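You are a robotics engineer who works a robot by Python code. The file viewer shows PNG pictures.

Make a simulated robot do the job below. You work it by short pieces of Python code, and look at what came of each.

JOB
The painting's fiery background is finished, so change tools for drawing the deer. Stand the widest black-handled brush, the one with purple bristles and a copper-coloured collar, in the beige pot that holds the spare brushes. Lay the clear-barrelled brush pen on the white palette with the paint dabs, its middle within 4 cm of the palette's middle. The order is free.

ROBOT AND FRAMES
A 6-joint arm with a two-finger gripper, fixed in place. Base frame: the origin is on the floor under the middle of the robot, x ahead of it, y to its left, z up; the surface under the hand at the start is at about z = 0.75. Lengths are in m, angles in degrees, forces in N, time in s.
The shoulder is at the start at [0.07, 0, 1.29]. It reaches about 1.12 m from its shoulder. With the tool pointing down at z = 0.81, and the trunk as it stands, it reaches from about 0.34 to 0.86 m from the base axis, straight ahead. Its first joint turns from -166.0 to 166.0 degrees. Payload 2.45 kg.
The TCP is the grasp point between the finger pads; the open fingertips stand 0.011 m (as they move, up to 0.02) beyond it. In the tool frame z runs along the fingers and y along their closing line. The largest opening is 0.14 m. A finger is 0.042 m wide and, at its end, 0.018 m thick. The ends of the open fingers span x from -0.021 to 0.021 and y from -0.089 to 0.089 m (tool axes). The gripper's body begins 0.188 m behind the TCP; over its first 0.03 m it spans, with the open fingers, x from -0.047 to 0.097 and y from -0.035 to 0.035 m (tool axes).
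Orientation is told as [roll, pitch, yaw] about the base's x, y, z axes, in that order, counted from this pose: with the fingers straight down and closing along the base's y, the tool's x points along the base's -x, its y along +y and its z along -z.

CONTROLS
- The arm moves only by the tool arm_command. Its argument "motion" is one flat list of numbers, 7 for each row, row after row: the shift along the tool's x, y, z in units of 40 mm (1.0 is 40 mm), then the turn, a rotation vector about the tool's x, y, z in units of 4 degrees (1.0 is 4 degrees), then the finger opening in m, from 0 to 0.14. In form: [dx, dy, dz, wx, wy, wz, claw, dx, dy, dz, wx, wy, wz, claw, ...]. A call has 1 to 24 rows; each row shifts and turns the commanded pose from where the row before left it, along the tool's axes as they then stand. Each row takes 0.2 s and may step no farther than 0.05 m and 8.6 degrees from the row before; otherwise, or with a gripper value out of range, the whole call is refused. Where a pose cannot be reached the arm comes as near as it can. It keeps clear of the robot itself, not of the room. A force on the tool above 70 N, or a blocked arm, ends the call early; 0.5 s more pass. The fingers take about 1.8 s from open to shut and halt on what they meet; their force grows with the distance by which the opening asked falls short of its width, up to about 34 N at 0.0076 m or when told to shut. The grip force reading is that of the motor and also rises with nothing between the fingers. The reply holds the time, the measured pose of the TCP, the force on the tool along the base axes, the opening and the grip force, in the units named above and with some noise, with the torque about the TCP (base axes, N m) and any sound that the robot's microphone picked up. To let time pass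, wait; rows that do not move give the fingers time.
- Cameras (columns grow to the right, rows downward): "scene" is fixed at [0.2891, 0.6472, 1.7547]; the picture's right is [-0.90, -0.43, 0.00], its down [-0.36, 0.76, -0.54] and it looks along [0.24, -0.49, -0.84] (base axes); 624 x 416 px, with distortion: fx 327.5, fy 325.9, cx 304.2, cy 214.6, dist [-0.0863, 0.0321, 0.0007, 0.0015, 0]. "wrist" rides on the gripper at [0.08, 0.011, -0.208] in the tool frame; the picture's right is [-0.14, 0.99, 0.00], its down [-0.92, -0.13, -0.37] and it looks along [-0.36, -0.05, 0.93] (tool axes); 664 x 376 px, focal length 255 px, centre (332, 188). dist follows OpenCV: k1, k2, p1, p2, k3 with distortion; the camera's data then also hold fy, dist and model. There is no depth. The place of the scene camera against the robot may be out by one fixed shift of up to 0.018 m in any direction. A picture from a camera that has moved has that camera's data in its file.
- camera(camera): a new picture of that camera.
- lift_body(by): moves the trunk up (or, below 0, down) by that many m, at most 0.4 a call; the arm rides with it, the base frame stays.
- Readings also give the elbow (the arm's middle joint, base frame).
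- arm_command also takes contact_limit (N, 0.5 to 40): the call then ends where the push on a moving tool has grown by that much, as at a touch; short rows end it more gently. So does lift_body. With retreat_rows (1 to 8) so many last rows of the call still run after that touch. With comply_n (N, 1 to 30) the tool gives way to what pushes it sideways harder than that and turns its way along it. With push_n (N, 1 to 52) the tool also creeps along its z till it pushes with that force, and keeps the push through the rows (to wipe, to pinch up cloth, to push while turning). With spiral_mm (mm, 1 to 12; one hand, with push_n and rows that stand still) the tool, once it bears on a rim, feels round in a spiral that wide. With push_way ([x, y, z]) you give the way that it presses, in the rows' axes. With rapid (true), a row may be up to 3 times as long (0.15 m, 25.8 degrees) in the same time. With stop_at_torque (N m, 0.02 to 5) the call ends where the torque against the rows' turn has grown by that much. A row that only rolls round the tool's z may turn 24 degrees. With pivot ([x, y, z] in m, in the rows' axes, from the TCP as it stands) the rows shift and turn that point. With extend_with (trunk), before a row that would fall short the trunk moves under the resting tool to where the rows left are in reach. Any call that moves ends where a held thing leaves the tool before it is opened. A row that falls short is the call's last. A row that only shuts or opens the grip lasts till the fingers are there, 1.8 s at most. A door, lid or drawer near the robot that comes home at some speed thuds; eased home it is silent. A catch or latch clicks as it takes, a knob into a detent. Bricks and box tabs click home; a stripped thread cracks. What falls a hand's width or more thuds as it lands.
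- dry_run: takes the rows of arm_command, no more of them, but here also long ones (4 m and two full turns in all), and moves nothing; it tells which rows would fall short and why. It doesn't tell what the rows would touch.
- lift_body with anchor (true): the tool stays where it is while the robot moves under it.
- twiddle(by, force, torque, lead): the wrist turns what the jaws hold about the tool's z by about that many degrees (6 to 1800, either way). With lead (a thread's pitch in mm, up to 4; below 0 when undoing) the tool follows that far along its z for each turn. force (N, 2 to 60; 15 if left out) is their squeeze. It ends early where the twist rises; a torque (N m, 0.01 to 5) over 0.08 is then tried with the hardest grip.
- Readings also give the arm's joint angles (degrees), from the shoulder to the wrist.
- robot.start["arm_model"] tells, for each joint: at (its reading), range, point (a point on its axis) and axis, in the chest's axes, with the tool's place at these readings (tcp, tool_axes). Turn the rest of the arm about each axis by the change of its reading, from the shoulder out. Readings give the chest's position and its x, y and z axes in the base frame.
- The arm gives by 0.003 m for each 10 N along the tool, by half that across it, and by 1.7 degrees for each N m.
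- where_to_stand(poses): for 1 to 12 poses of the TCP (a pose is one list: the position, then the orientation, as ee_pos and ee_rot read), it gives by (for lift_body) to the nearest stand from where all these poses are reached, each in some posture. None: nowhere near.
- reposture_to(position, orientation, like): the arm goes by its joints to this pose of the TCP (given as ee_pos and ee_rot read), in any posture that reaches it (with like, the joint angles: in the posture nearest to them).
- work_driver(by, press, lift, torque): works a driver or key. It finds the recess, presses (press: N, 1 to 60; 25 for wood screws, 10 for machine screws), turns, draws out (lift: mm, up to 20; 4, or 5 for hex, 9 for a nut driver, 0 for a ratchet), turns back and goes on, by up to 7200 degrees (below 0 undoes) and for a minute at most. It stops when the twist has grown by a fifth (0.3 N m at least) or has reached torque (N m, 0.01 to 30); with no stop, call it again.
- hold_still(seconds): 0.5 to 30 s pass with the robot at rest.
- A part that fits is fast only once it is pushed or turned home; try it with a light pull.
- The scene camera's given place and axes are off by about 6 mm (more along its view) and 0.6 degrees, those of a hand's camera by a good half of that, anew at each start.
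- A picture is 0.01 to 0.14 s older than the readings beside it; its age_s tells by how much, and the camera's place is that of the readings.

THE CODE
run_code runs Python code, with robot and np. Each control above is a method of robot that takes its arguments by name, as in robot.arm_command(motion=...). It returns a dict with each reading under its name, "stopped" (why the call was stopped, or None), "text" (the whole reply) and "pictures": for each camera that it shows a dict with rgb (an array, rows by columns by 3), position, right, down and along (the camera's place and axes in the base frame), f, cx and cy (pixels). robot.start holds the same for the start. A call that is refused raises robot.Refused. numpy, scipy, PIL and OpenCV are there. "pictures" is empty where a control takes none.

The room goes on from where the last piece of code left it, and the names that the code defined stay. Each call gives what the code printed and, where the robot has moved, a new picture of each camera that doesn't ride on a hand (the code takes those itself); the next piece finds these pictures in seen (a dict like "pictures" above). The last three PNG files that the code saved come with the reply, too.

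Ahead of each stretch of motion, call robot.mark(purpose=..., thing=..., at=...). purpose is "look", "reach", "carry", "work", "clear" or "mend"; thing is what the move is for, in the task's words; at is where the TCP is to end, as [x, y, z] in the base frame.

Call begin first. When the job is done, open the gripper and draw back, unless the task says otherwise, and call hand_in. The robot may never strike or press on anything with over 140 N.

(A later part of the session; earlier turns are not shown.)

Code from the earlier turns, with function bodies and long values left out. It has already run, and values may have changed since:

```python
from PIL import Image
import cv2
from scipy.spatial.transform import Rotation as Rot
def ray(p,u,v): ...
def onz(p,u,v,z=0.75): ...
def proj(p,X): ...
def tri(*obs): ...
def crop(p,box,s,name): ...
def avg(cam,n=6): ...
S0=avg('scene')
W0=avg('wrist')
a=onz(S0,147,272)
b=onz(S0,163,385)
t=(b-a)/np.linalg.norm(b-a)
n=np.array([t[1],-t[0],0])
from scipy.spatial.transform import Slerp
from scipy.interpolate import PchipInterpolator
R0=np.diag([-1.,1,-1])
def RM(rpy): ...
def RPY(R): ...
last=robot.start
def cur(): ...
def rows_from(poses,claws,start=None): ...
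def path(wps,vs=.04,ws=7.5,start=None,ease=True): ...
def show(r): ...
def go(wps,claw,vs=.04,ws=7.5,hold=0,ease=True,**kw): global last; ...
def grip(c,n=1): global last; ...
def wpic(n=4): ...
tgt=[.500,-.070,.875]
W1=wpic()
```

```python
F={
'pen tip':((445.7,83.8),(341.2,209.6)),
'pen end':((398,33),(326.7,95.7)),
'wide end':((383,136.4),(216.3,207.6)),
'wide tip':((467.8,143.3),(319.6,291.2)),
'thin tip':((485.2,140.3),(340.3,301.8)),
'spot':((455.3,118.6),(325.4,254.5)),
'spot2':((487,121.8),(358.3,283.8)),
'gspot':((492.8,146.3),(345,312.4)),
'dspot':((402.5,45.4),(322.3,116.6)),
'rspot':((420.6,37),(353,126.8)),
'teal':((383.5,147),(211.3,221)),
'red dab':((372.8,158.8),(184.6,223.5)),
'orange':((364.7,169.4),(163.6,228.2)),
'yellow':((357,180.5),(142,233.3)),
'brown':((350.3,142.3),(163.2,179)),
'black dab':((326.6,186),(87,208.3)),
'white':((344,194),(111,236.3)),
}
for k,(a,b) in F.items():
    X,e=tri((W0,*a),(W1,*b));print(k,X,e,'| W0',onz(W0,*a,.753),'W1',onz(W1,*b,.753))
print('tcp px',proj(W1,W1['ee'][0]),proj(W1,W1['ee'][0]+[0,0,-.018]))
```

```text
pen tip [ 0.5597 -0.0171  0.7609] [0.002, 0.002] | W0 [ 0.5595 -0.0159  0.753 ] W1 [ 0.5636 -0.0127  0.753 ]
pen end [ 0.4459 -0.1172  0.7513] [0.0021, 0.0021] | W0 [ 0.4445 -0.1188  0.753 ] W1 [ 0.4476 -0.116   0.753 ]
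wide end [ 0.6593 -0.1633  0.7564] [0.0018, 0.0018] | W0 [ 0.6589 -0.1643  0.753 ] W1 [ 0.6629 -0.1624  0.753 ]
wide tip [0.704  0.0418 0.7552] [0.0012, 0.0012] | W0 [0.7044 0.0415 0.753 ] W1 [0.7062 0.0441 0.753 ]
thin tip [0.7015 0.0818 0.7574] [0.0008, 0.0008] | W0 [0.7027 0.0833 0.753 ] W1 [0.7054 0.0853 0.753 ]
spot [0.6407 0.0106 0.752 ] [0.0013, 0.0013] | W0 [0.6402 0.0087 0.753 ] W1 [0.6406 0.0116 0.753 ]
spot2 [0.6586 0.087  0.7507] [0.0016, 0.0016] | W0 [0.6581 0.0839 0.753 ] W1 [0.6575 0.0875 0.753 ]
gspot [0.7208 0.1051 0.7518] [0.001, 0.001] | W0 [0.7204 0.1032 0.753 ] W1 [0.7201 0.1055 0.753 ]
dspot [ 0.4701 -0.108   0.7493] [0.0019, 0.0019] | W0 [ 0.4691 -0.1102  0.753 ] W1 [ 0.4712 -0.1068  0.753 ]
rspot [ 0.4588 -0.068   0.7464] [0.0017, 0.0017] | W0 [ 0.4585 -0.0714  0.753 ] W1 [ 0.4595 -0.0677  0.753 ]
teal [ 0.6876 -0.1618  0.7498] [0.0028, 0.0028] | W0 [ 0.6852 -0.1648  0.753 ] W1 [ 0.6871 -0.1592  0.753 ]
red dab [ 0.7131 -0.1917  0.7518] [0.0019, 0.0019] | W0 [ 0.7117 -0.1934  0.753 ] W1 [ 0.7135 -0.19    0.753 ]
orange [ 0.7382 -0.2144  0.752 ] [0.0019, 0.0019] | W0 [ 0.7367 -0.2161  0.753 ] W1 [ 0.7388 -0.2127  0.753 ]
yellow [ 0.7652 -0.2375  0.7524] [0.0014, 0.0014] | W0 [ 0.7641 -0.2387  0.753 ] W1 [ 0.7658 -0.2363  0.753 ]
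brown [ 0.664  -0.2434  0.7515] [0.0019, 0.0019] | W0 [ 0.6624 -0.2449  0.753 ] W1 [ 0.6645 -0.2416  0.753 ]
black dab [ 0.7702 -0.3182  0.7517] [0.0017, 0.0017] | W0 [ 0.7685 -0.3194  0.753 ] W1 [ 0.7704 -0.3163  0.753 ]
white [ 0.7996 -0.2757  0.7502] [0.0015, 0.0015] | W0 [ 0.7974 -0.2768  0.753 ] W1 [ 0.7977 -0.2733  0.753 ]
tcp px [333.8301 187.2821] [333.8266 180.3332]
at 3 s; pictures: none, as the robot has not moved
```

```python
robot.mark(purpose='reach',thing='clear-barrelled brush pen',at=[.5015,-.067,.77])
last=robot.lift_body(by=-.092);show(last)
go([([.5012,-.0668,.765],[0,0,41.6])],.035,vs=.004,ease=False,contact_limit=2.5)
print(last['text'])
W2=wpic()
crop(W2,(230,80,440,290),5,'a.png')
```

```text
{'stopped': None, 't': 4.4, 'ee_pos': [0.5021, -0.0695, 0.7849], 'ee_rot': [-0.3, 0.2, 42.3], 'ft_force': [0.6, 0.9, -0.5], 'finger_gap': 0.05, 'grip_force': 0.0, 'joint angles': [8.8, 44.1, 0.0, 124.0, -1.7, 11.8, -49.3]}
{'stopped': "stopped in row 6: the force on the tool changed by as much as was asked; the commanded pose now lies on the row's line, as far along as the tool got", 't': 6.1, 'ee_pos': [0.5016, -0.0668, 0.7707], 'ee_rot': [0.2, 0.0, 41.8], 'ft_force': [0.7, 0.6, 0.4], 'finger_gap': 0.0352, 'grip_force': 0.1, 'joint angles': [8.9, 46.2, 0.0, 123.2, 0.4, 10.9, -51.0]}
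t: 6.1
ee_pos: [0.5016, -0.0668, 0.7707]
ee_rot: [0.2, 0.0, 41.8]
ft_force: [0.7, 0.6, 0.4]
wrist_torque: [0.03, 0.0, -0.01]
finger_gap: 0.0352
grip_force: 0.1
joint angles: [8.9, 46.2, 0.0, 123.2, 0.4, 10.9, -51.0]
elbow: [0.393, -0.0497, 1.463]
joints allow a turn about the tool's z of: [220.0, -120.0]
trunk travel left (down, up): [-0.011, 0.219]
chest position: [0.0412, 0.0006, 1.2018]
chest axes: [[1.0, 0.0, -0.0001], [0.0, 1.0, 0.0], [0.0001, 0.0, 1.0]]
stopped in row 6: the force on the tool changed by as much as was asked; the commanded pose now lies on the row's line, as far along as the tool got
at 6 s; pictures: scene, a.png
```

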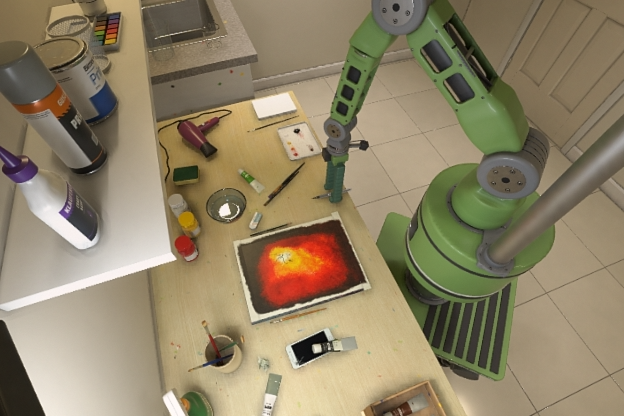

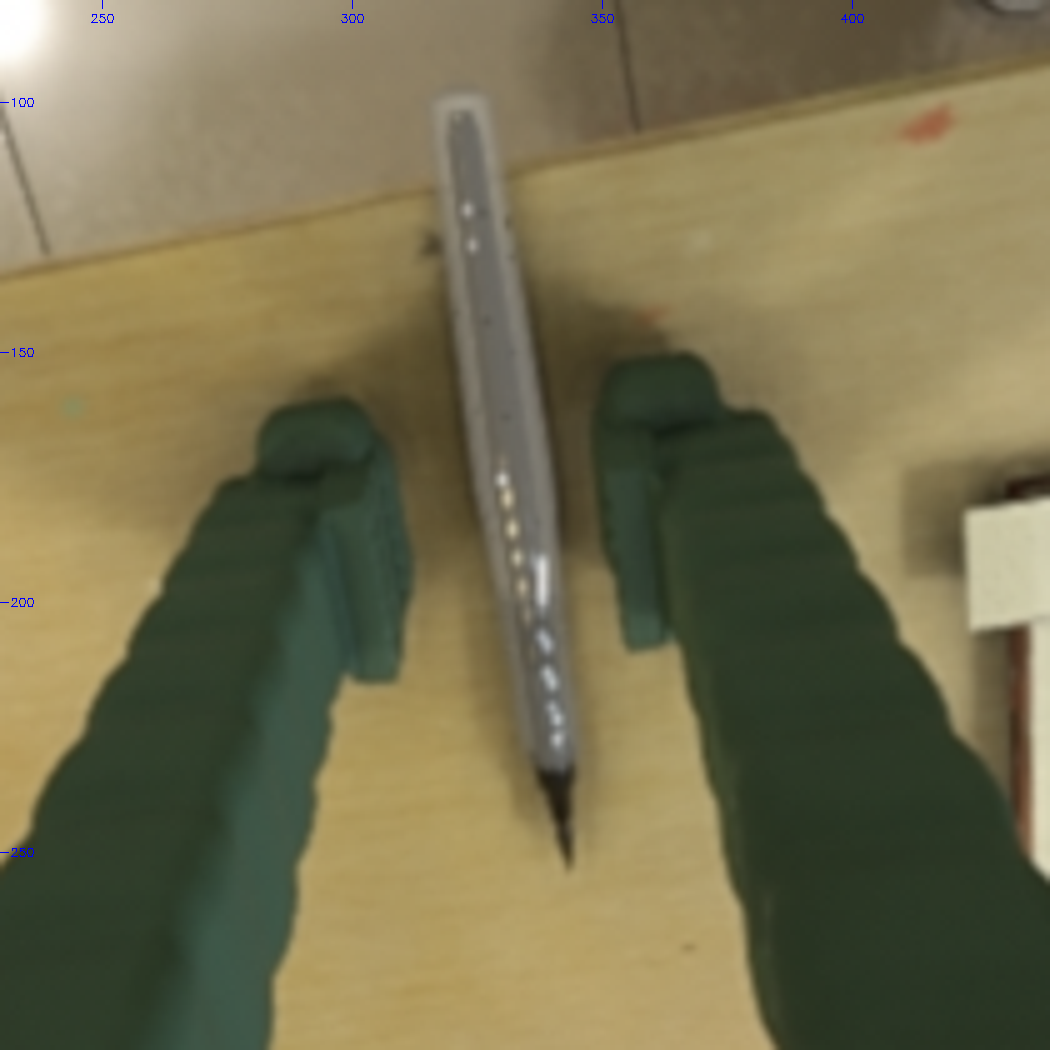

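```python
last=robot.arm_command(motion=[0,0,-.02,0,0,0,.006]+[0,0,0,0,0,0,.006]*4);show(last)
W3=wpic()
crop(W3,(230,80,440,290),5,'a.png')
# palette rim corners (edge lines extended)
def line(p,a,b,z): 
    A=onz(p,*a,z)[:2];B=onz(p,*b,z)[:2];return A,B
def inter(l,m):
    t=np.linalg.solve(np.c_[l[1]-l[0],m[0]-m[1]],m[0]-l[0]);return l[0]+t[0]*(l[1]-l[0])
c=lambda x,y:(30+x/6-.5,140+y/6-.5)
for z in(.756,.76):
    L=[line(W1,c(120,212),c(760,88),z),line(W1,c(880,150),c(1045,540),z),line(W1,c(1000,615),c(420,712),z),line(W1,c(315,680),c(65,285),z)]
    C=np.array([inter(L[i],L[(i+1)%4]) for i in range(4)]);print(z,C,C.mean(0),np.linalg.norm(C-np.roll(C,1,0),axis=1))
    d=C[3]-C[0]+C[2]-C[1];print(np.degrees(np.arctan2(d[1],d[0])))
```

```text
{'stopped': None, 't': 8.1, 'ee_pos': [0.5019, -0.0658, 0.7708], 'ee_rot': [0.2, 0.0, 41.8], 'ft_force': [0.0, 0.5, -0.8], 'finger_gap': 0.0137, 'grip_force': 25.0, 'joint angles': [8.8, 46.0, 0.0, 123.3, 0.4, 10.9, -50.9]}
0.756 [[ 0.62   -0.2464]
 [ 0.7174 -0.149 ]
 [ 0.8598 -0.2901]
 [ 0.7609 -0.3868]] [ 0.7395 -0.2681] [0.1989 0.1377 0.2004 0.1383]
-44.80219273573766
0.76 [[ 0.6178 -0.2448]
 [ 0.714  -0.1486]
 [ 0.8546 -0.2879]
 [ 0.757  -0.3834]] [ 0.7358 -0.2662] [0.1965 0.136  0.1979 0.1366]
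-44.80219273573768
at 8 s; pictures: scene, a.png
```

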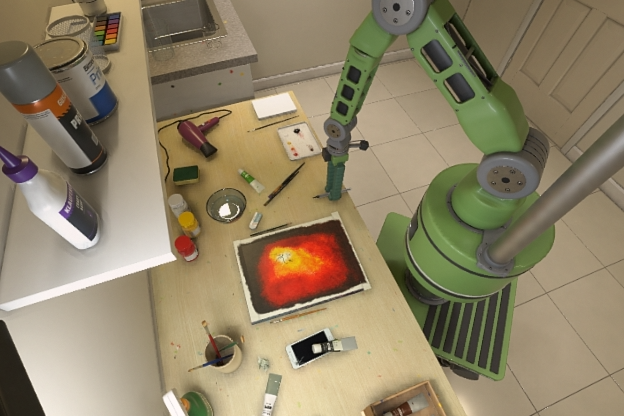

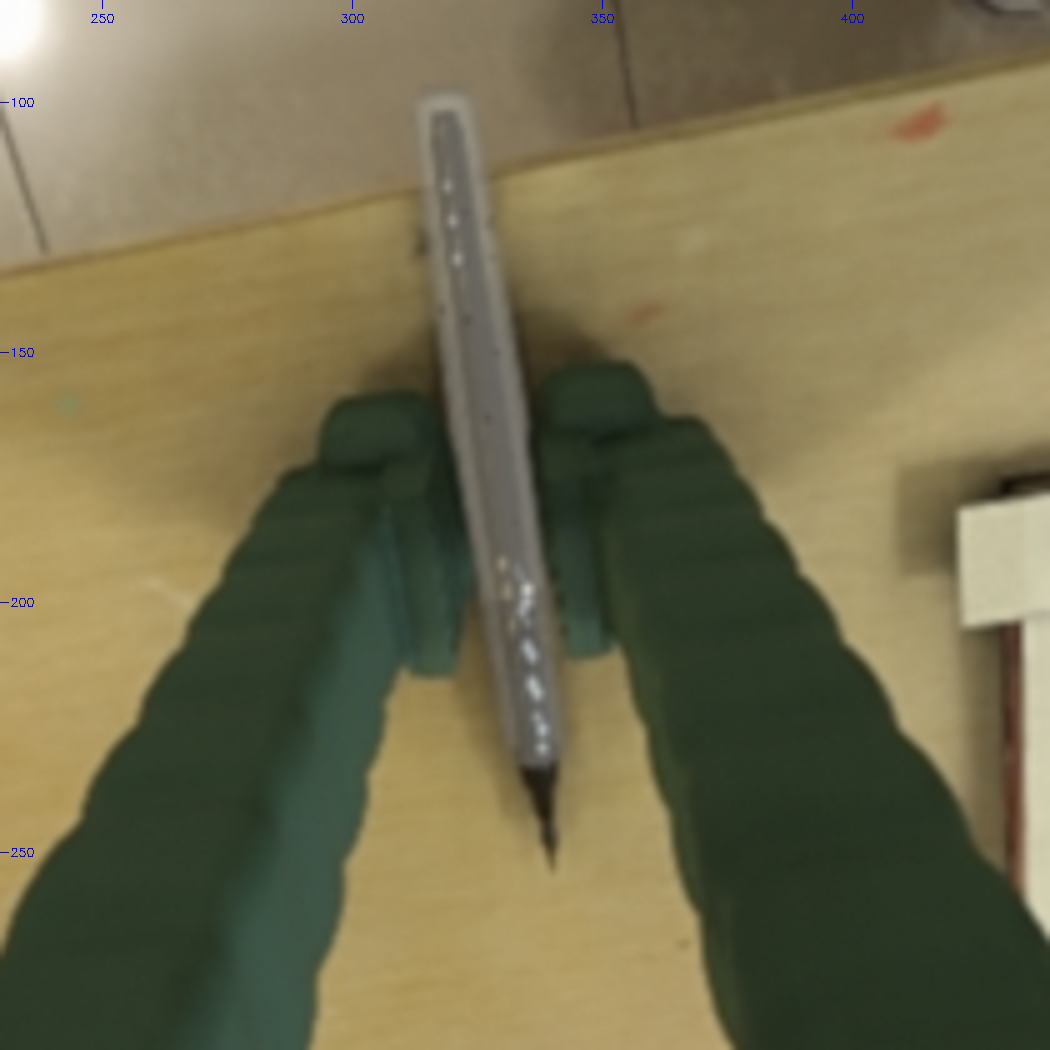

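```python
pc=np.array([.735,-.267]);A=np.array([.707,-.707]);B=np.array([.707,.707])
q=pc+.005*B+.003*A
p0=cur()[0]
wps=[([p0[0]+.004,p0[1]-.004,.80],[0,0,45]),([.61,-.16,.84],[0,0,92]),([q[0]-.006,q[1]+.006,.815],[0,0,140]),([q[0],q[1],.785],[0,0,143.5])]
print(robot.dry_run(motion=rows_from(path(wps),[.006]*30))['text'])
robot.mark(purpose='carry',thing='clear-barrelled brush pen',at=[q[0],q[1],.773])
go(wps,.006)
W4=wpic()
Image.fromarray(W4['rgb']).resize((1328,752),Image.BICUBIC).save('a.png')
crop(W4,(230,70,460,376),4,'b.png')
```

```text
every row is in reach
{'stopped': None, 't': 11.7, 'ee_pos': [0.7395, -0.268, 0.7862], 'ee_rot': [-0.3, 0.2, 143.1], 'ft_force': [-0.5, -0.2, 0.0], 'finger_gap': 0.0137, 'grip_force': 24.7, 'joint angles': [22.0, 67.6, 0.0, 62.6, 0.3, 49.6, -165.3]}
at 12 s; pictures: scene, a.png, b.png
```

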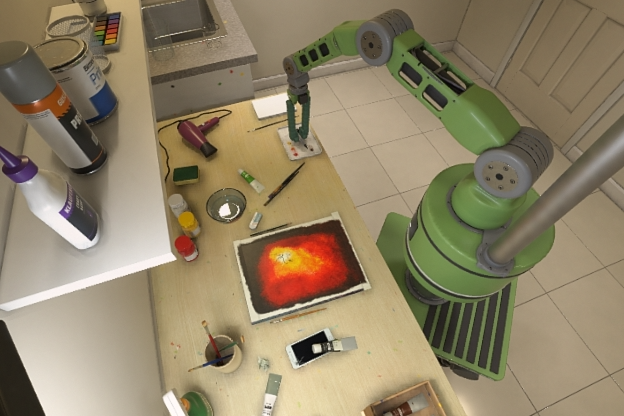

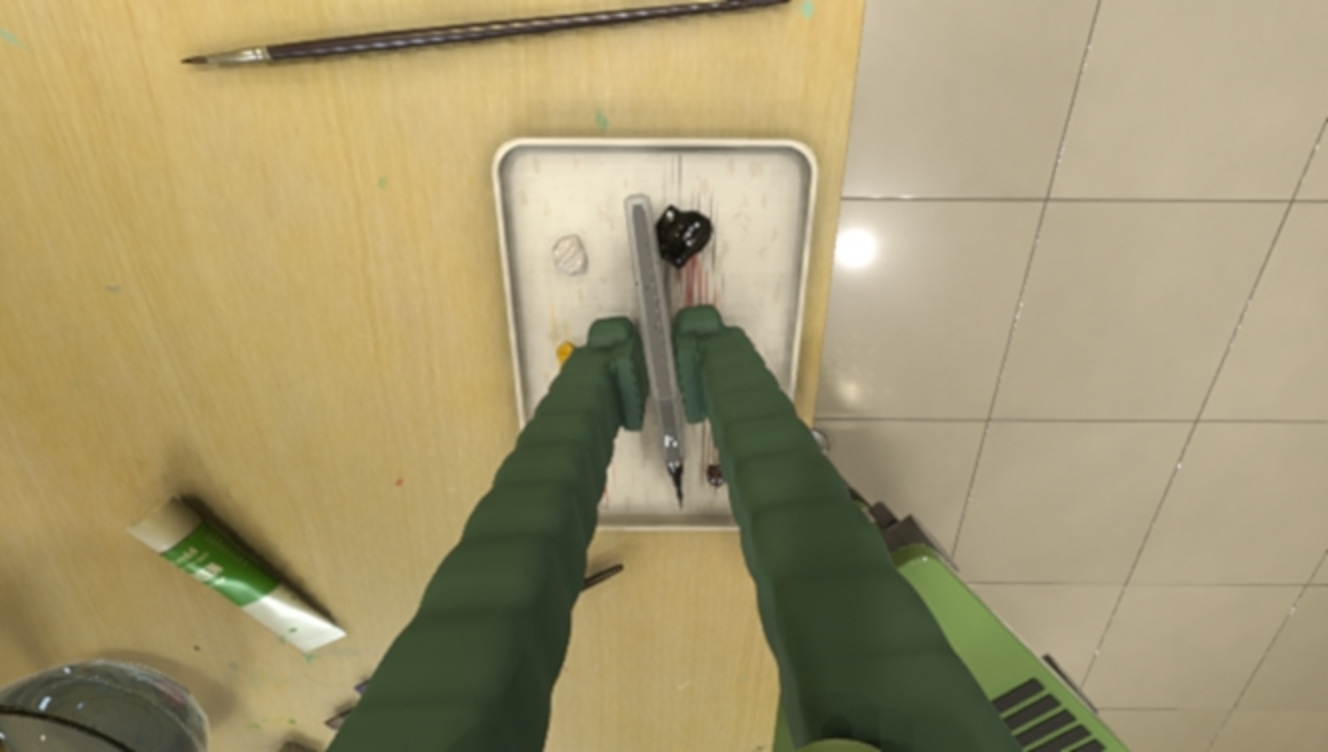

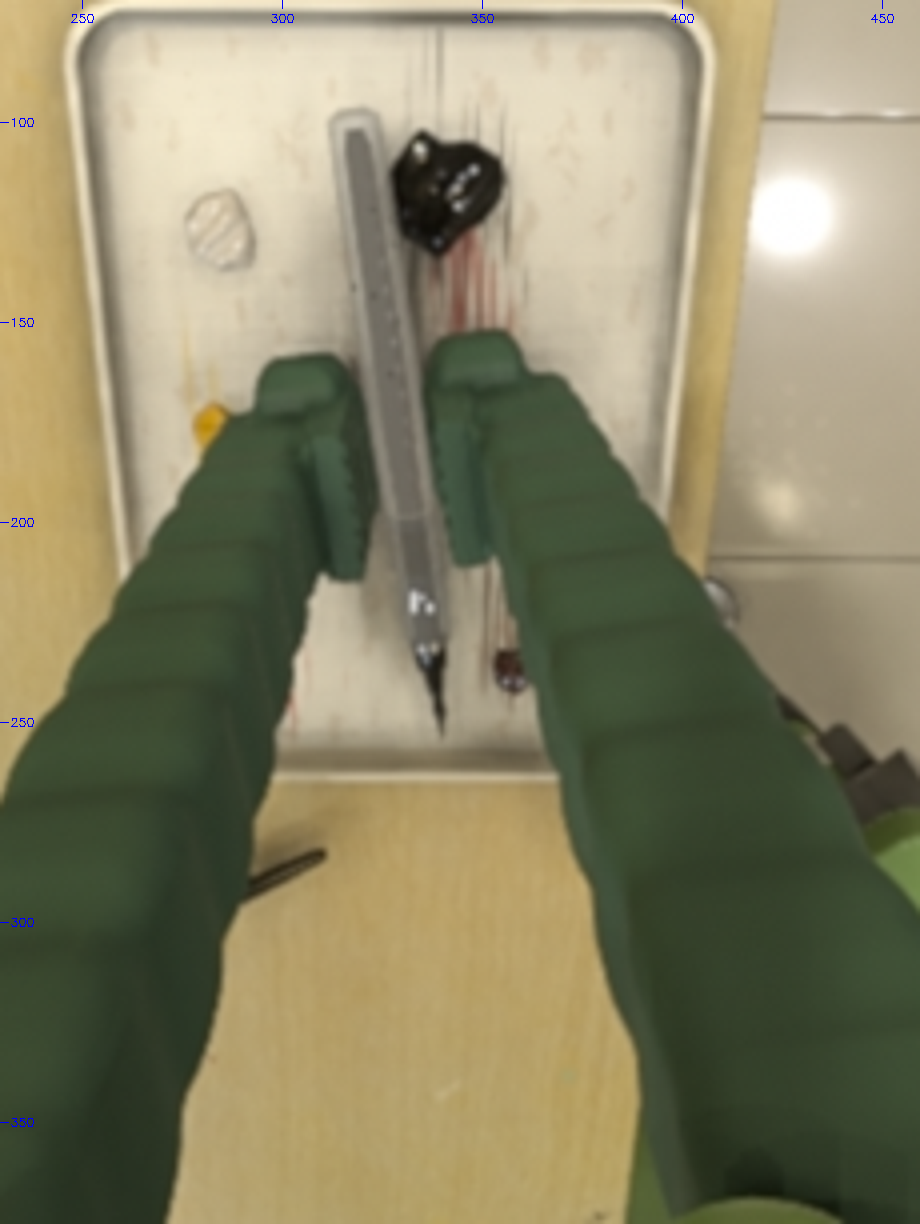

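```python
p0=cur()[0];q=p0[:2]+.005*B
robot.mark(purpose='carry',thing='clear-barrelled brush pen',at=[q[0],q[1],.773])
go([([q[0],q[1],.779],[0,0,143.5]),([q[0],q[1],.768],[0,0,143.5])],.006,vs=.003,ease=False,contact_limit=2.0)
W5=wpic()
crop(W5,(230,60,440,290),5,'b.png')
```

```text
{'stopped': "stopped in row 6: the force on the tool changed by as much as was asked; the commanded pose now lies on the row's line, as far along as the tool got", 't': 13.4, 'ee_pos': [0.7419, -0.2652, 0.7755], 'ee_rot': [0.1, 0.0, 143.5], 'ft_force': [0.1, 0.8, 0.9], 'finger_gap': 0.0137, 'grip_force': 24.8, 'joint angles': [21.5, 69.2, 0.0, 60.8, -0.2, 50.1, -165.0]}
at 13 s; pictures: scene, b.png
```

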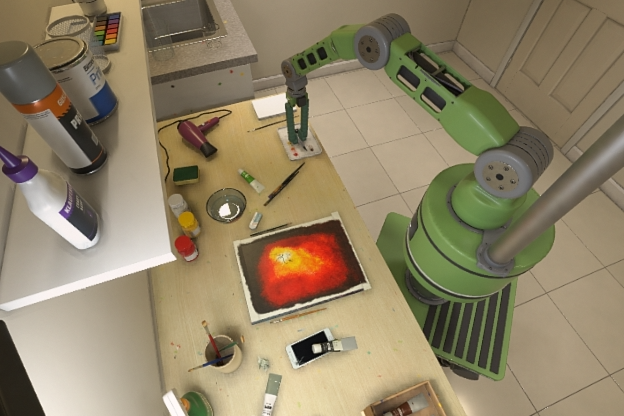

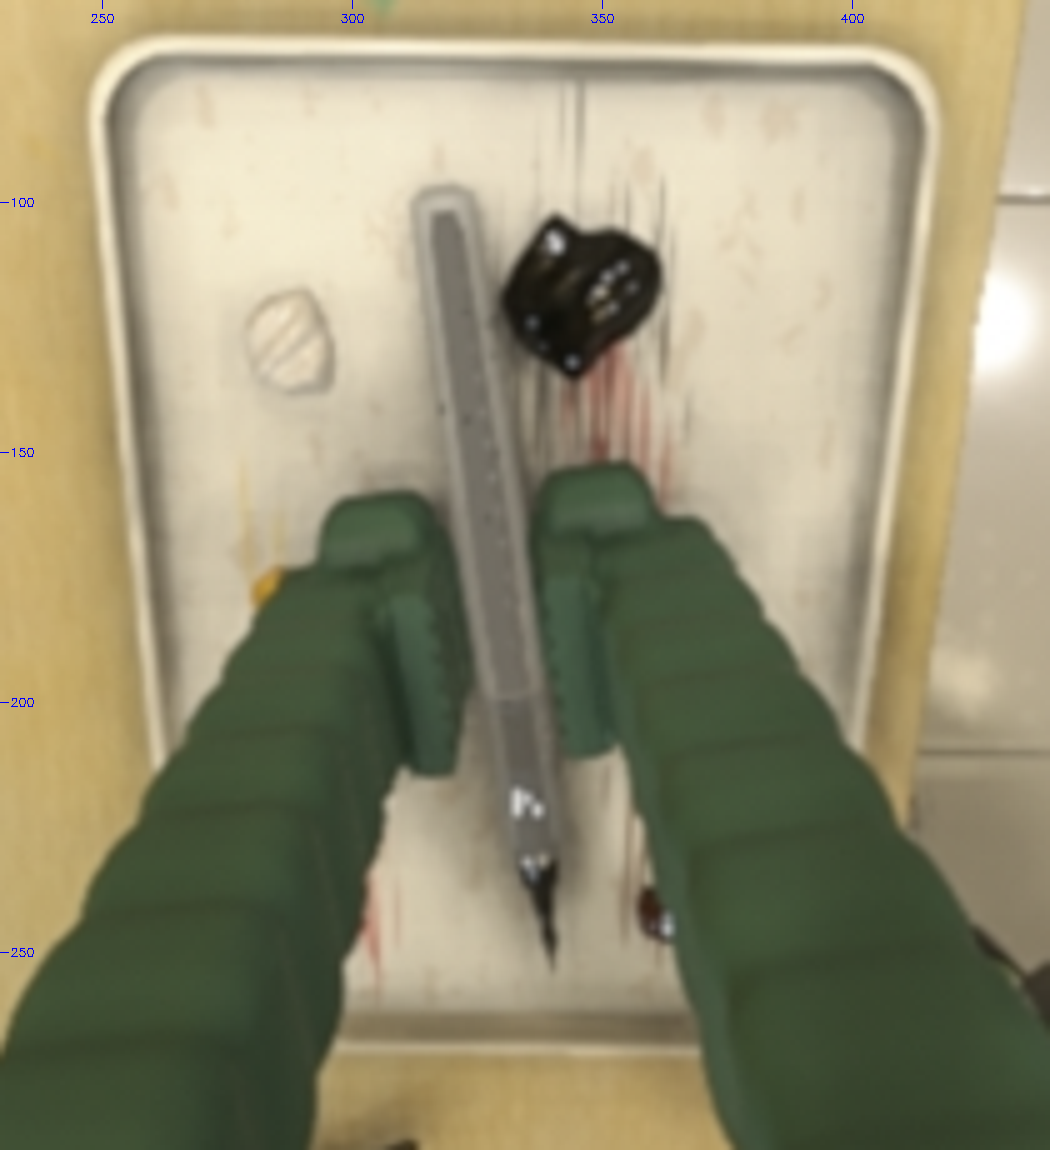

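```python
p0=cur()[0]
robot.mark(purpose='clear',thing='clear-barrelled brush pen',at=[p0[0],p0[1],.81])
grip(.024,2)
p0=cur()[0]
wps=[([p0[0],p0[1],.80],[0,0,143.5]),([.725,-.235,.828],[0,0,125]),([.667,-.143,.822],[0,0,78])]
poses=path(wps,vs=.03)
robot.mark(purpose='reach',thing='widest black-handled brush',at=[.666,-.143,.771])
go(wps,.024,vs=.03)
W6=wpic()
Image.fromarray(W6['rgb']).resize((1328,752),Image.BICUBIC).save('a.png')
crop(W6,(250,120,420,340),6,'b.png')
```

```text
{'stopped': None, 't': 14.3, 'ee_pos': [0.7419, -0.2652, 0.7755], 'ee_rot': [0.1, 0.0, 143.5], 'ft_force': [0.6, -0.5, 0.1], 'finger_gap': 0.0237, 'grip_force': 0.1, 'joint angles': [21.5, 69.2, 0.0, 60.8, -0.2, 50.2, -165.0]}
{'stopped': None, 't': 17.0, 'ee_pos': [0.6673, -0.1413, 0.8216], 'ee_rot': [-0.2, 0.1, 78.3], 'ft_force': [-0.3, -0.2, 0.5], 'finger_gap': 0.0237, 'grip_force': 0.0, 'joint angles': [13.3, 51.8, 0.0, 91.6, -0.1, 36.4, -91.6]}
at 17 s; pictures: scene, a.png, b.png
```

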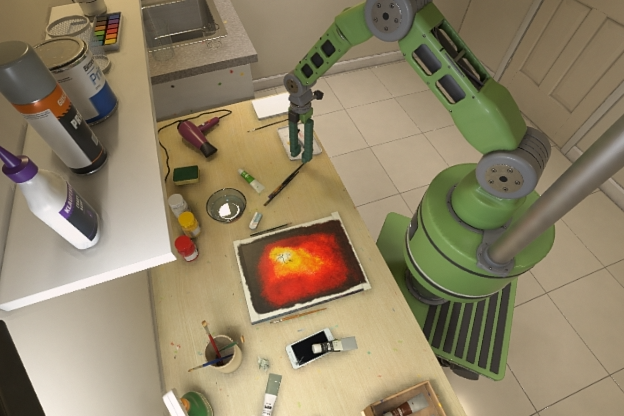

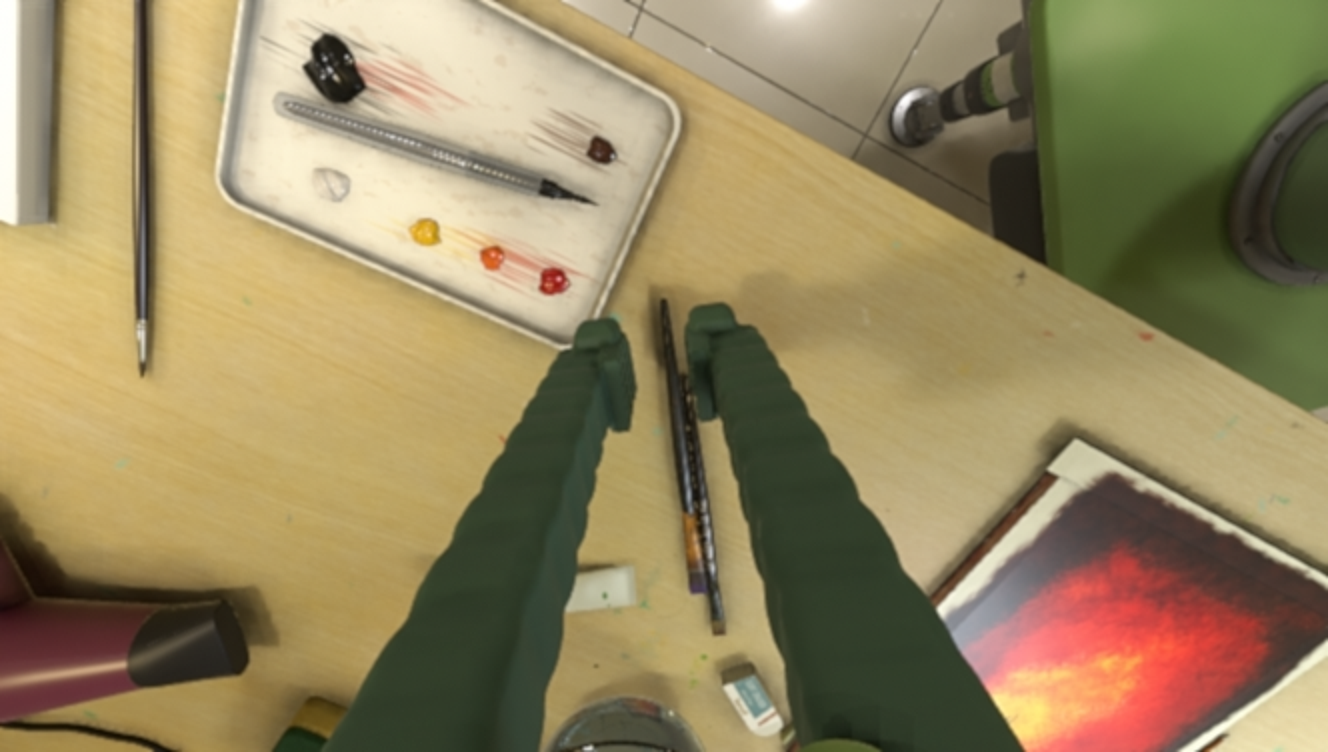

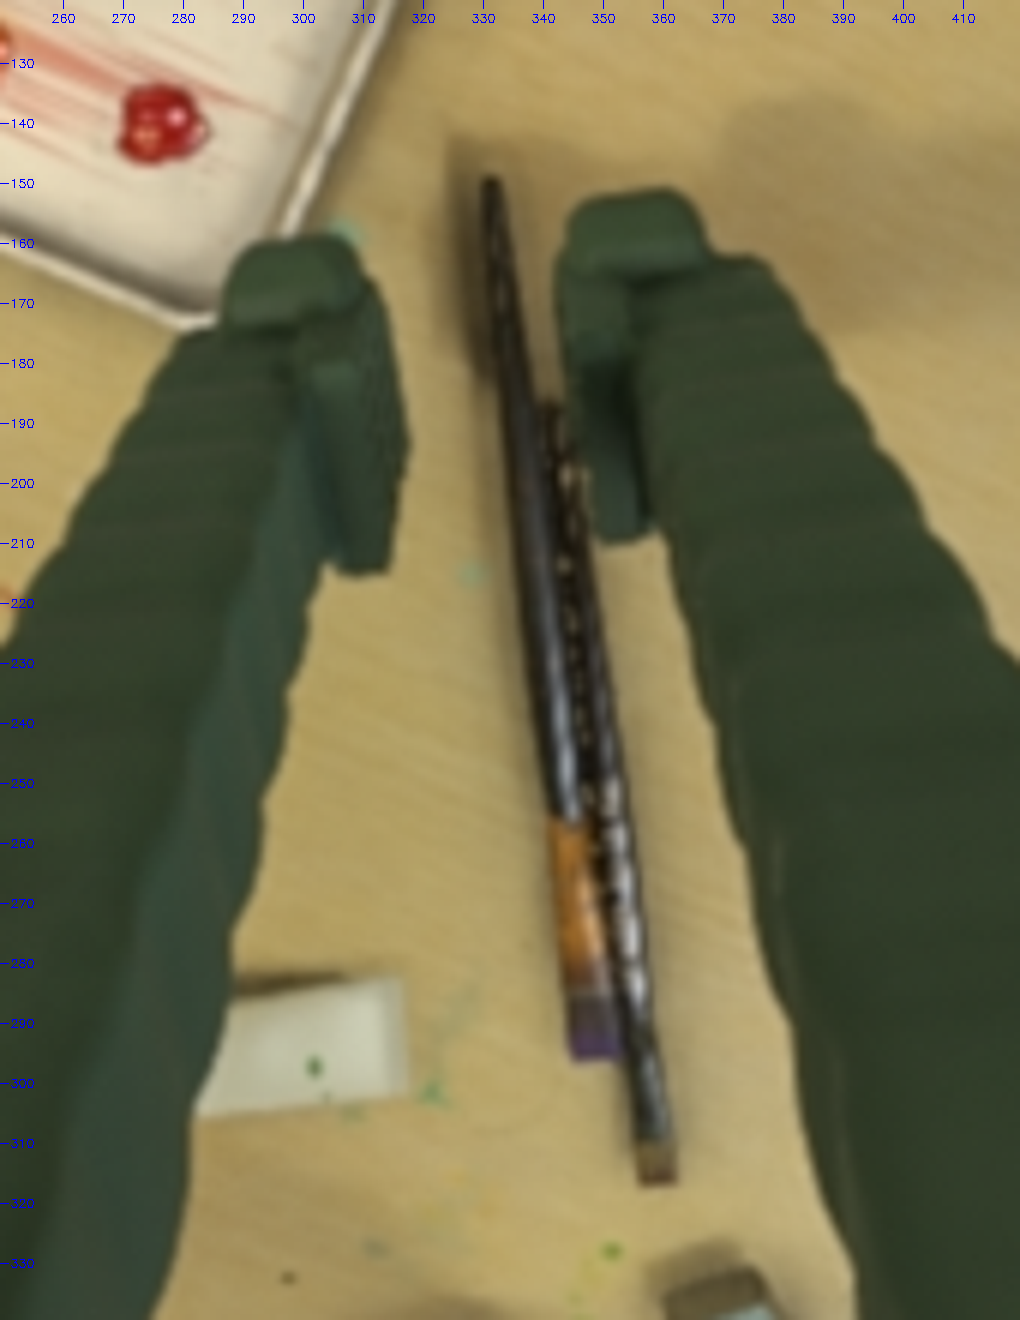

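```python
crop(W6,(325,240,385,335),13,'a.png')
crop(W6,(290,120,380,215),12,'b.png')
crop(W4,(60,220,330,376),5,'c.png')
```

```text
at 17 s; pictures: a.png, b.png, c.png
```

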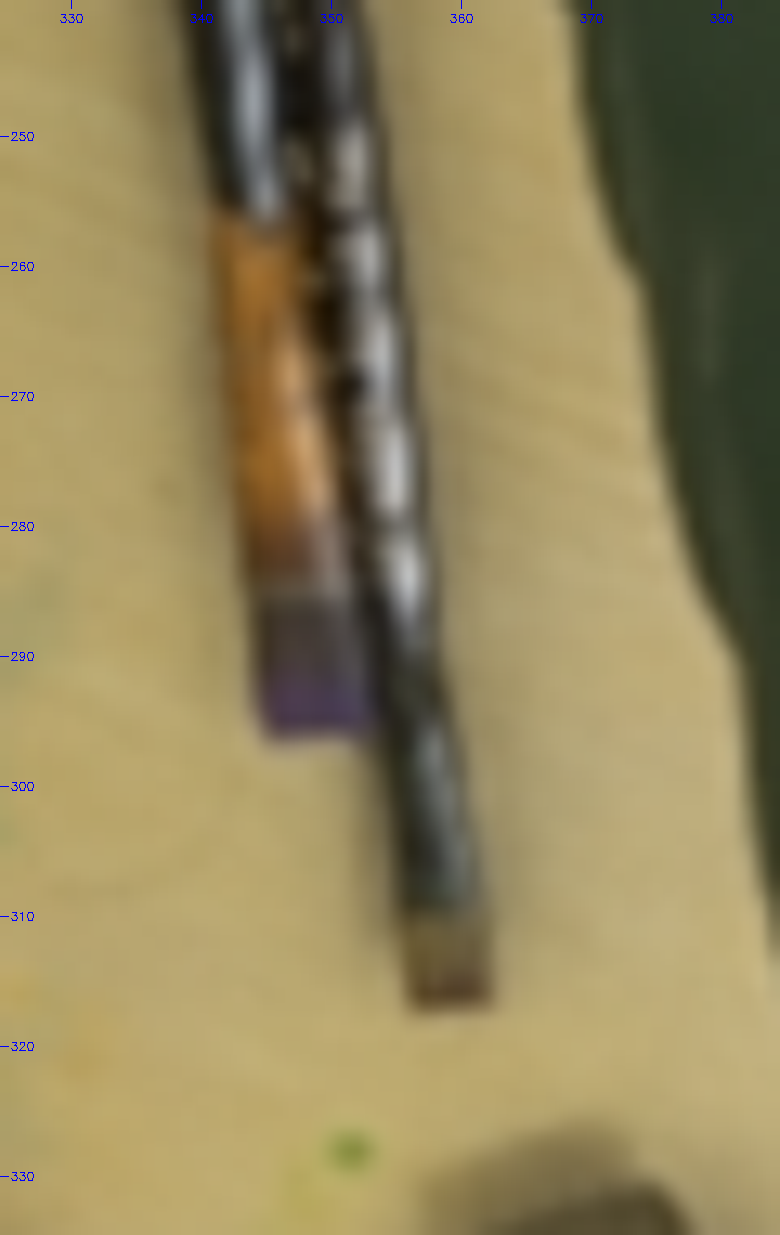

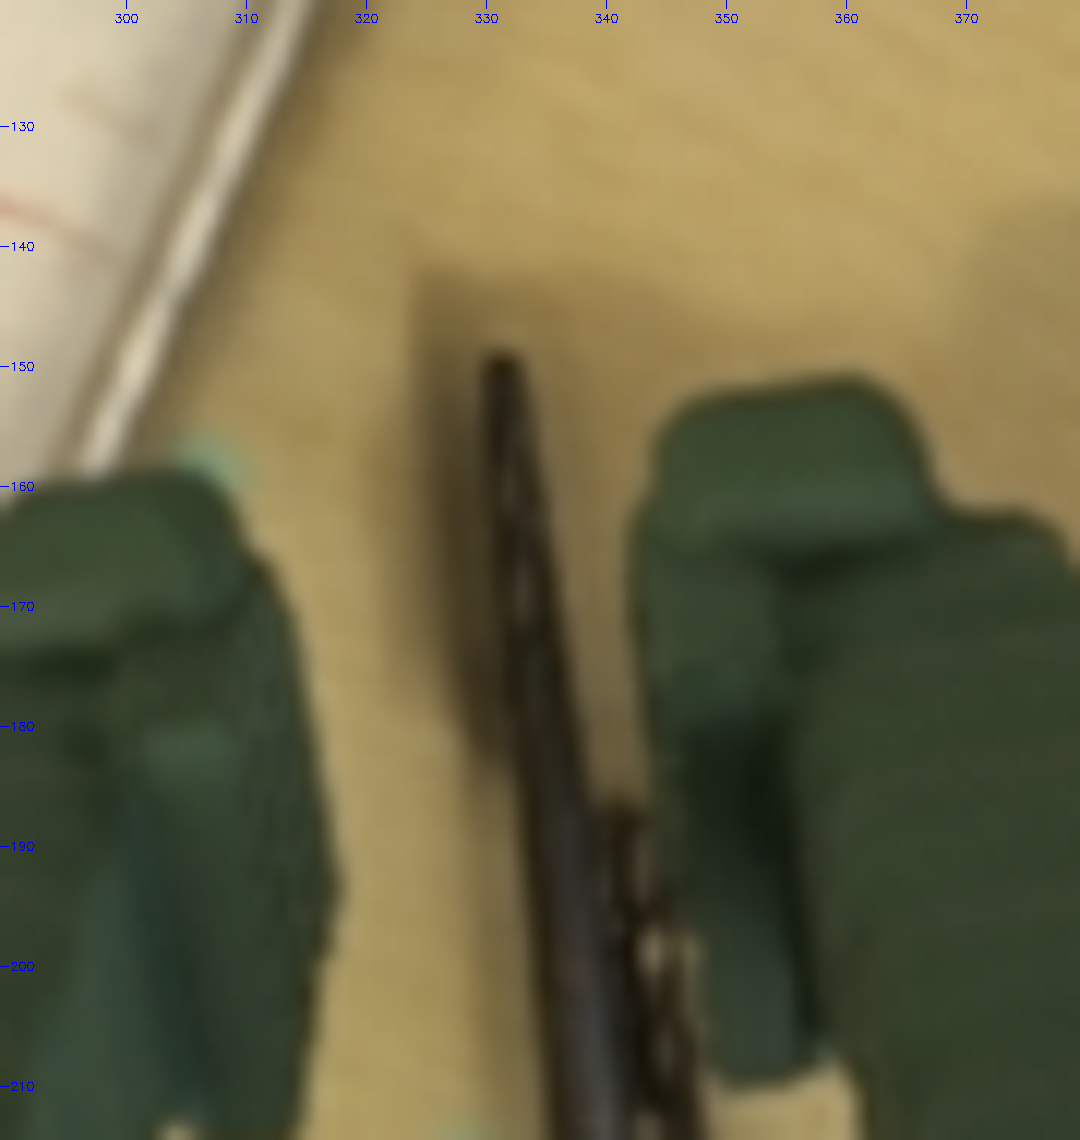

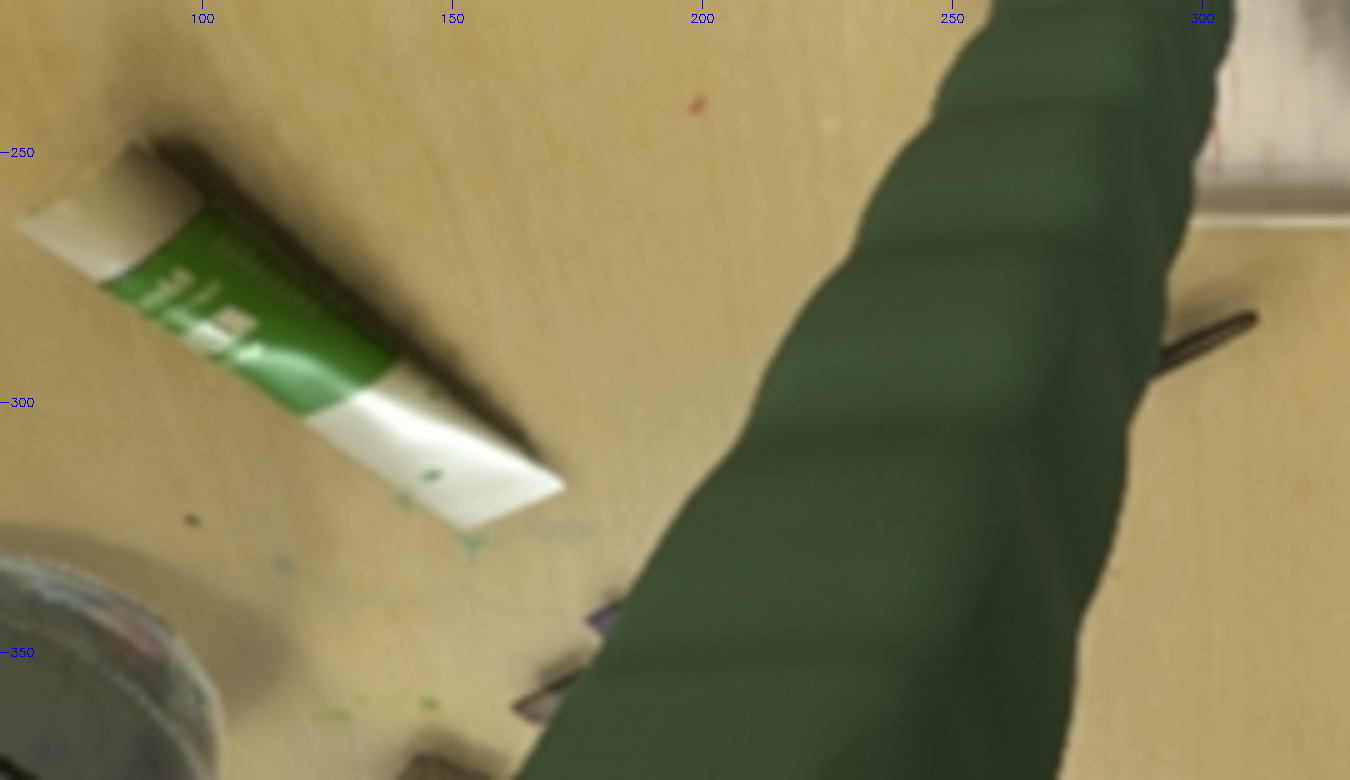

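```python
from scipy.optimize import least_squares
views={'0':W0,'1':W1,'3':W3,'4':W4,'6':W6}
O={k:{'0':a,'1':b} for k,(a,b) in F.items() if not k.startswith('pen')}
def add(k,v,uv): O.setdefault(k,{})[v]=uv
add('wide end','6',(331.2,148.8));add('wide end','4',(311,282.8))
add('wide tip','6',(349,296.4));add('thin tip','6',(359.2,317.2))
add('gspot','6',(351.4,328));add('gspot','4',(145.5,360.3))
add('teal','6',(306.3,158.5))
add('thin end','0',(403,135.6));add('thin end','6',(340.8,186))
add('collar','0',(440,141.3));add('collar','6',(344.3,256.3));add('collar','1',(289.3,267))
add('dk','1',(311.2,335.5));add('dk','6',(297.5,332.5));add('dk','4',(98,323.6))
add('tubespot','1',(288.6,310.2));add('tubespot','6',(301.8,297.3));add('tubespot','4',(146,314.5))
add('red dab','6',(276.2,140));add('orange','6',(245.7,128.5));add('yellow','6',(212.3,115.5));add('brown','6',(300,74.3))
add('brown','4',(357.3,237));add('white','4',(284.5,127));add('white','6',(165.5,91.6))
add('dspot','3',(314,128));add('rspot','3',(358.6,142.2));add('dspot','6',(510,137.6));add('rspot','6',(523.7,166.3))
add('spot','6',(443.5,254.6))
del O['spot']['6']
table=['spot','spot2','gspot','dspot','rspot','teal','dk']
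def corr(p,x):
    q=dict(p);C=np.c_[p['right'],p['down'],p['along']];C2=C@Rot.from_rotvec(x[3:6]).as_matrix()
    q['position']=p['position']+C@x[:3];q['right'],q['down'],q['along']=C2.T;return q
def pj(p,X):
    d=np.array(X)-p['position'];z=d@p['along'];return np.array([p['f']*(d@p['right'])/z+p['cx']-.5,p['f']*(d@p['down'])/z+p['cy']-.5])
keys=list(O)
X0=np.array([tri(*[(views[v],*uv) for v,uv in O[k].items()])[0] for k in keys])
def res(x):
    V={v:corr(p,x) for v,p in views.items()};r=[]
    for i,k in enumerate(keys):
        X=x[6+3*i:9+3*i]
        for v,uv in O[k].items(): r+=list((pj(V[v],X)-uv)/.6)
        if k in table: r.append((X[2]-.7503)/.001)
    # held pen lies on the tool's middle plane
    p,R=W3['ee']
    for uv in[(318.5,98.3),(340,253)]:
        o,d=ray(V['3'],uv[0]+.5,uv[1]+.5);Y=o+d*(.7565-o[2])/d[2];r.append((Y-p)@R[:,1]/.0008)
    return np.r_[r,x[:3]/.003,x[3:6]/.006]
s=least_squares(res,np.r_[np.zeros(6),X0.ravel()],loss='soft_l1');xc=s.x[:6]
print(xc[:3],np.degrees(xc[3:]),np.sqrt(np.mean(s.fun**2)))
PT={k:s.x[6+3*i:9+3*i] for i,k in enumerate(keys)}
for k in keys: print(k,PT[k],[np.round(pj(corr(views[v],xc),PT[k])-uv,1).tolist() for v,uv in O[k].items()])
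def wz(p,u,v,z): return onz(corr(p,xc),u+.5,v+.5,z)
e=PT['wide end'];h=PT['collar']-e;h[2]=0;h/=np.linalg.norm(h);nrm=np.array([h[1],-h[0],0])
print('dir',np.degrees(np.arctan2(h[1],h[0])))
loc=lambda X:np.round([(X-e)@h,(X-e)@nrm,X[2]],4)
for k in('thin end','collar','wide tip','thin tip'):print(k,loc(PT[k]))
for uv in[(316,120),(308,139),(299,159),(340,55)]: print('rim',loc(wz(W6,*uv,.76)))
```

```text
[ 0.0003 -0.0009 -0.004 ] [-0.189   0.4041 -0.2286] 0.48068999904808446
wide end [ 0.66   -0.159   0.7573] [[-0.0, 0.0], [0.1, -0.3], [-0.3, -0.1], [-0.2, 0.3]]
wide tip [0.7055 0.0493 0.7551] [[0.1, 0.2], [0.0, 0.1], [0.1, -0.2]]
thin tip [0.7031 0.09   0.757 ] [[-0.1, 0.2], [0.1, 0.2], [0.1, -0.1]]
spot [0.6419 0.0176 0.7504] [[0.0, 0.2], [0.1, -0.1]]
spot2 [0.6593 0.0952 0.7503] [[0.4, -0.0], [-0.2, -0.1]]
gspot [0.7232 0.1148 0.75  ] [[0.1, 0.2], [0.1, -0.2], [-0.4, -0.2], [0.0, 0.6]]
dspot [ 0.4699 -0.1046  0.7506] [[-0.1, 0.6], [-0.1, 0.0], [0.5, 0.1], [0.0, -0.4]]
rspot [ 0.4579 -0.0646  0.7504] [[0.2, -0.0], [0.0, 0.1], [-0.1, -0.4], [-0.1, 0.3]]
teal [ 0.6903 -0.1563  0.7502] [[0.7, 0.8], [0.0, 0.1], [0.2, -0.4]]
red dab [ 0.7136 -0.1869  0.754 ] [[0.1, -0.1], [-0.1, -0.2], [-0.1, 0.1]]
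orange [ 0.7393 -0.2093  0.7541] [[0.2, -0.0], [0.0, 0.1], [-0.0, -0.1]]
yellow [ 0.7666 -0.2328  0.754 ] [[-0.2, -0.2], [0.0, 0.1], [-0.0, 0.0]]
brown [ 0.6653 -0.2394  0.7523] [[-0.0, 0.1], [0.2, -0.2], [-0.5, 0.3], [0.5, 0.2]]
black dab [ 0.7722 -0.3137  0.7529] [[-0.0, -0.0], [0.0, 0.0]]
white [ 0.8028 -0.2706  0.7496] [[-0.0, 0.0], [0.9, 0.1], [0.1, 0.2], [-0.5, -0.2]]
thin end [ 0.6649 -0.1095  0.747 ] [[-0.8, -0.6], [-0.1, 0.3]]
collar [ 0.6905 -0.0188  0.7567] [[0.5, -0.1], [-0.1, -0.0], [-0.2, -0.1]]
dk [0.8045 0.0967 0.7498] [[0.0, -0.4], [-0.5, -0.2], [-0.1, 0.7]]
tubespot [0.7696 0.0284 0.7553] [[0.2, -0.4], [-0.5, -0.2], [-0.1, 0.3]]
dir 77.7038536985046
thin end [ 0.0494 -0.0058  0.747 ]
collar [ 0.1434 -0.      0.7567]
wide tip [0.2132 0.0002 0.7551]
thin tip [ 0.2524 -0.0109  0.757 ]
rim [-0.0325  0.0116  0.76  ]
rim [-0.014   0.0229  0.76  ]
rim [0.0066 0.0361 0.76  ]
rim [-0.0893 -0.0196  0.76  ]
at 17 s; pictures: none, as the robot has not moved
```

```python
g=e+.0215*h-.0008*nrm
robot.mark(purpose='reach',thing='widest black-handled brush',at=[g[0],g[1],.772])
go([([g[0],g[1],.80],[0,0,77.7]),([g[0],g[1],.787],[0,0,77.7])],.018,vs=.02)
W7=wpic()
def overlay(p,pts,box,s,name):
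    crop(p,box,s,name);a=np.array(Image.open(name));q=corr(p,xc)
    for poly in pts:
        uv=np.array([(pj(q,X)-box[:2]+.5)*s for X in poly]).astype(np.int32)
        cv2.polylines(a,[uv],True,(255,0,0),1)
    Image.fromarray(a).save(name)
p,R=cur();p=np.array([p[0],p[1],.771])
def foot(p,R,gap,z=.012): return [[p+R@np.array([x,sg*y,z]) for x,y in[(-.021,gap/2),(.021,gap/2),(.021,gap/2+.018),(-.021,gap/2+.018)]] for sg in(1,-1)]
overlay(W7,foot(p,R,.018),(280,120,390,230),9,'a.png')
```

```text
{'stopped': None, 't': 18.1, 'ee_pos': [0.6628, -0.1373, 0.7875], 'ee_rot': [0.6, 0.0, 77.4], 'ft_force': [0.2, -0.2, 0.5], 'finger_gap': 0.0182, 'grip_force': 0.1, 'joint angles': [13.2, 55.5, 0.0, 90.7, 0.1, 34.5, -90.6]}
at 18 s; pictures: scene, a.png
```

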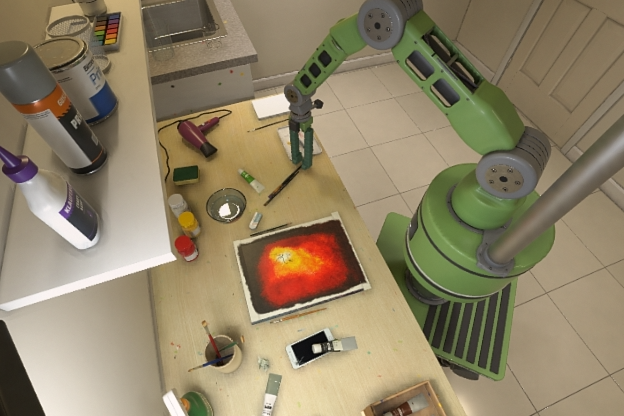

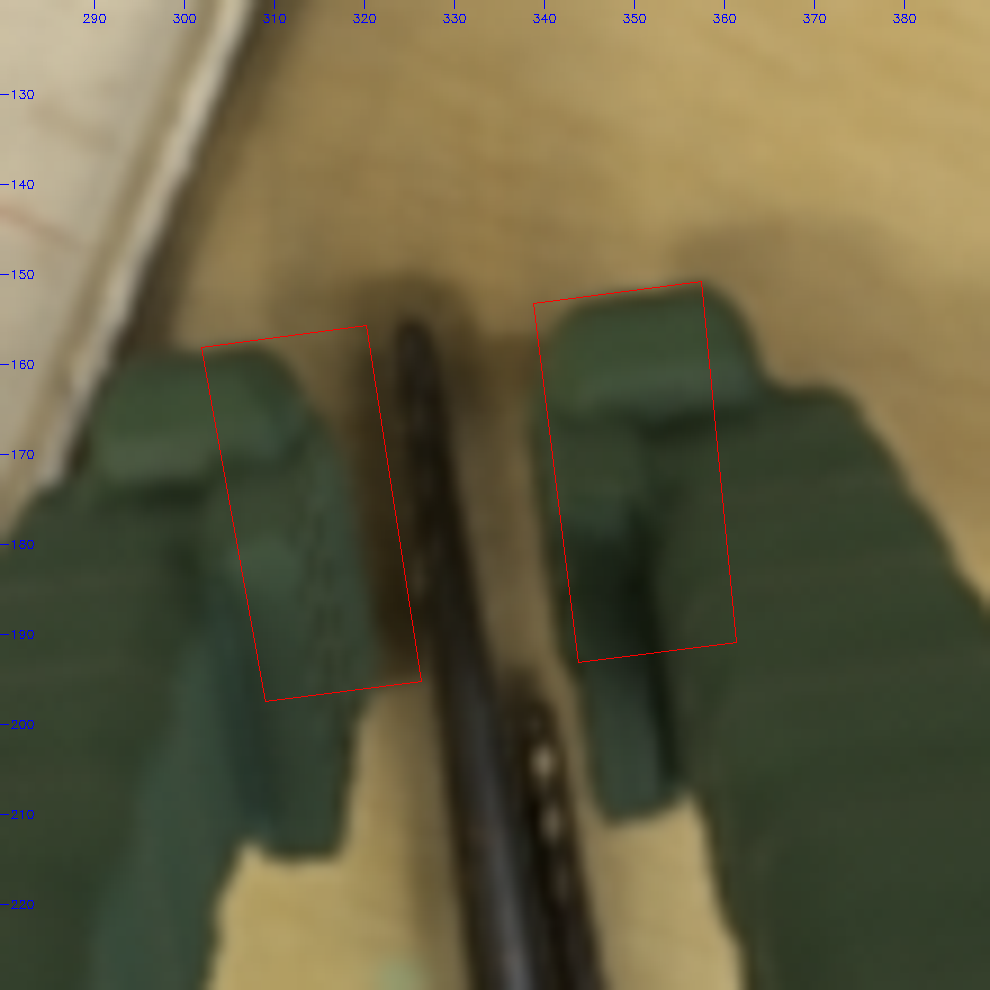

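```python
g=e+.020*h-.0003*nrm
go([([g[0],g[1],.7725],[0,0,77.7])],.018,vs=.005,ease=False,contact_limit=2.5)
W8=wpic()
crop(W8,(280,120,390,230),9,'a.png')
```

```text
{'stopped': None, 't': 19.3, 'ee_pos': [0.6654, -0.1418, 0.7723], 'ee_rot': [0.0, 0.0, 77.8], 'ft_force': [0.4, -0.4, -0.6], 'finger_gap': 0.0182, 'grip_force': 0.0, 'joint angles': [13.4, 56.9, 0.0, 90.5, 0.0, 32.5, -91.2]}
at 19 s; pictures: scene, a.png
```

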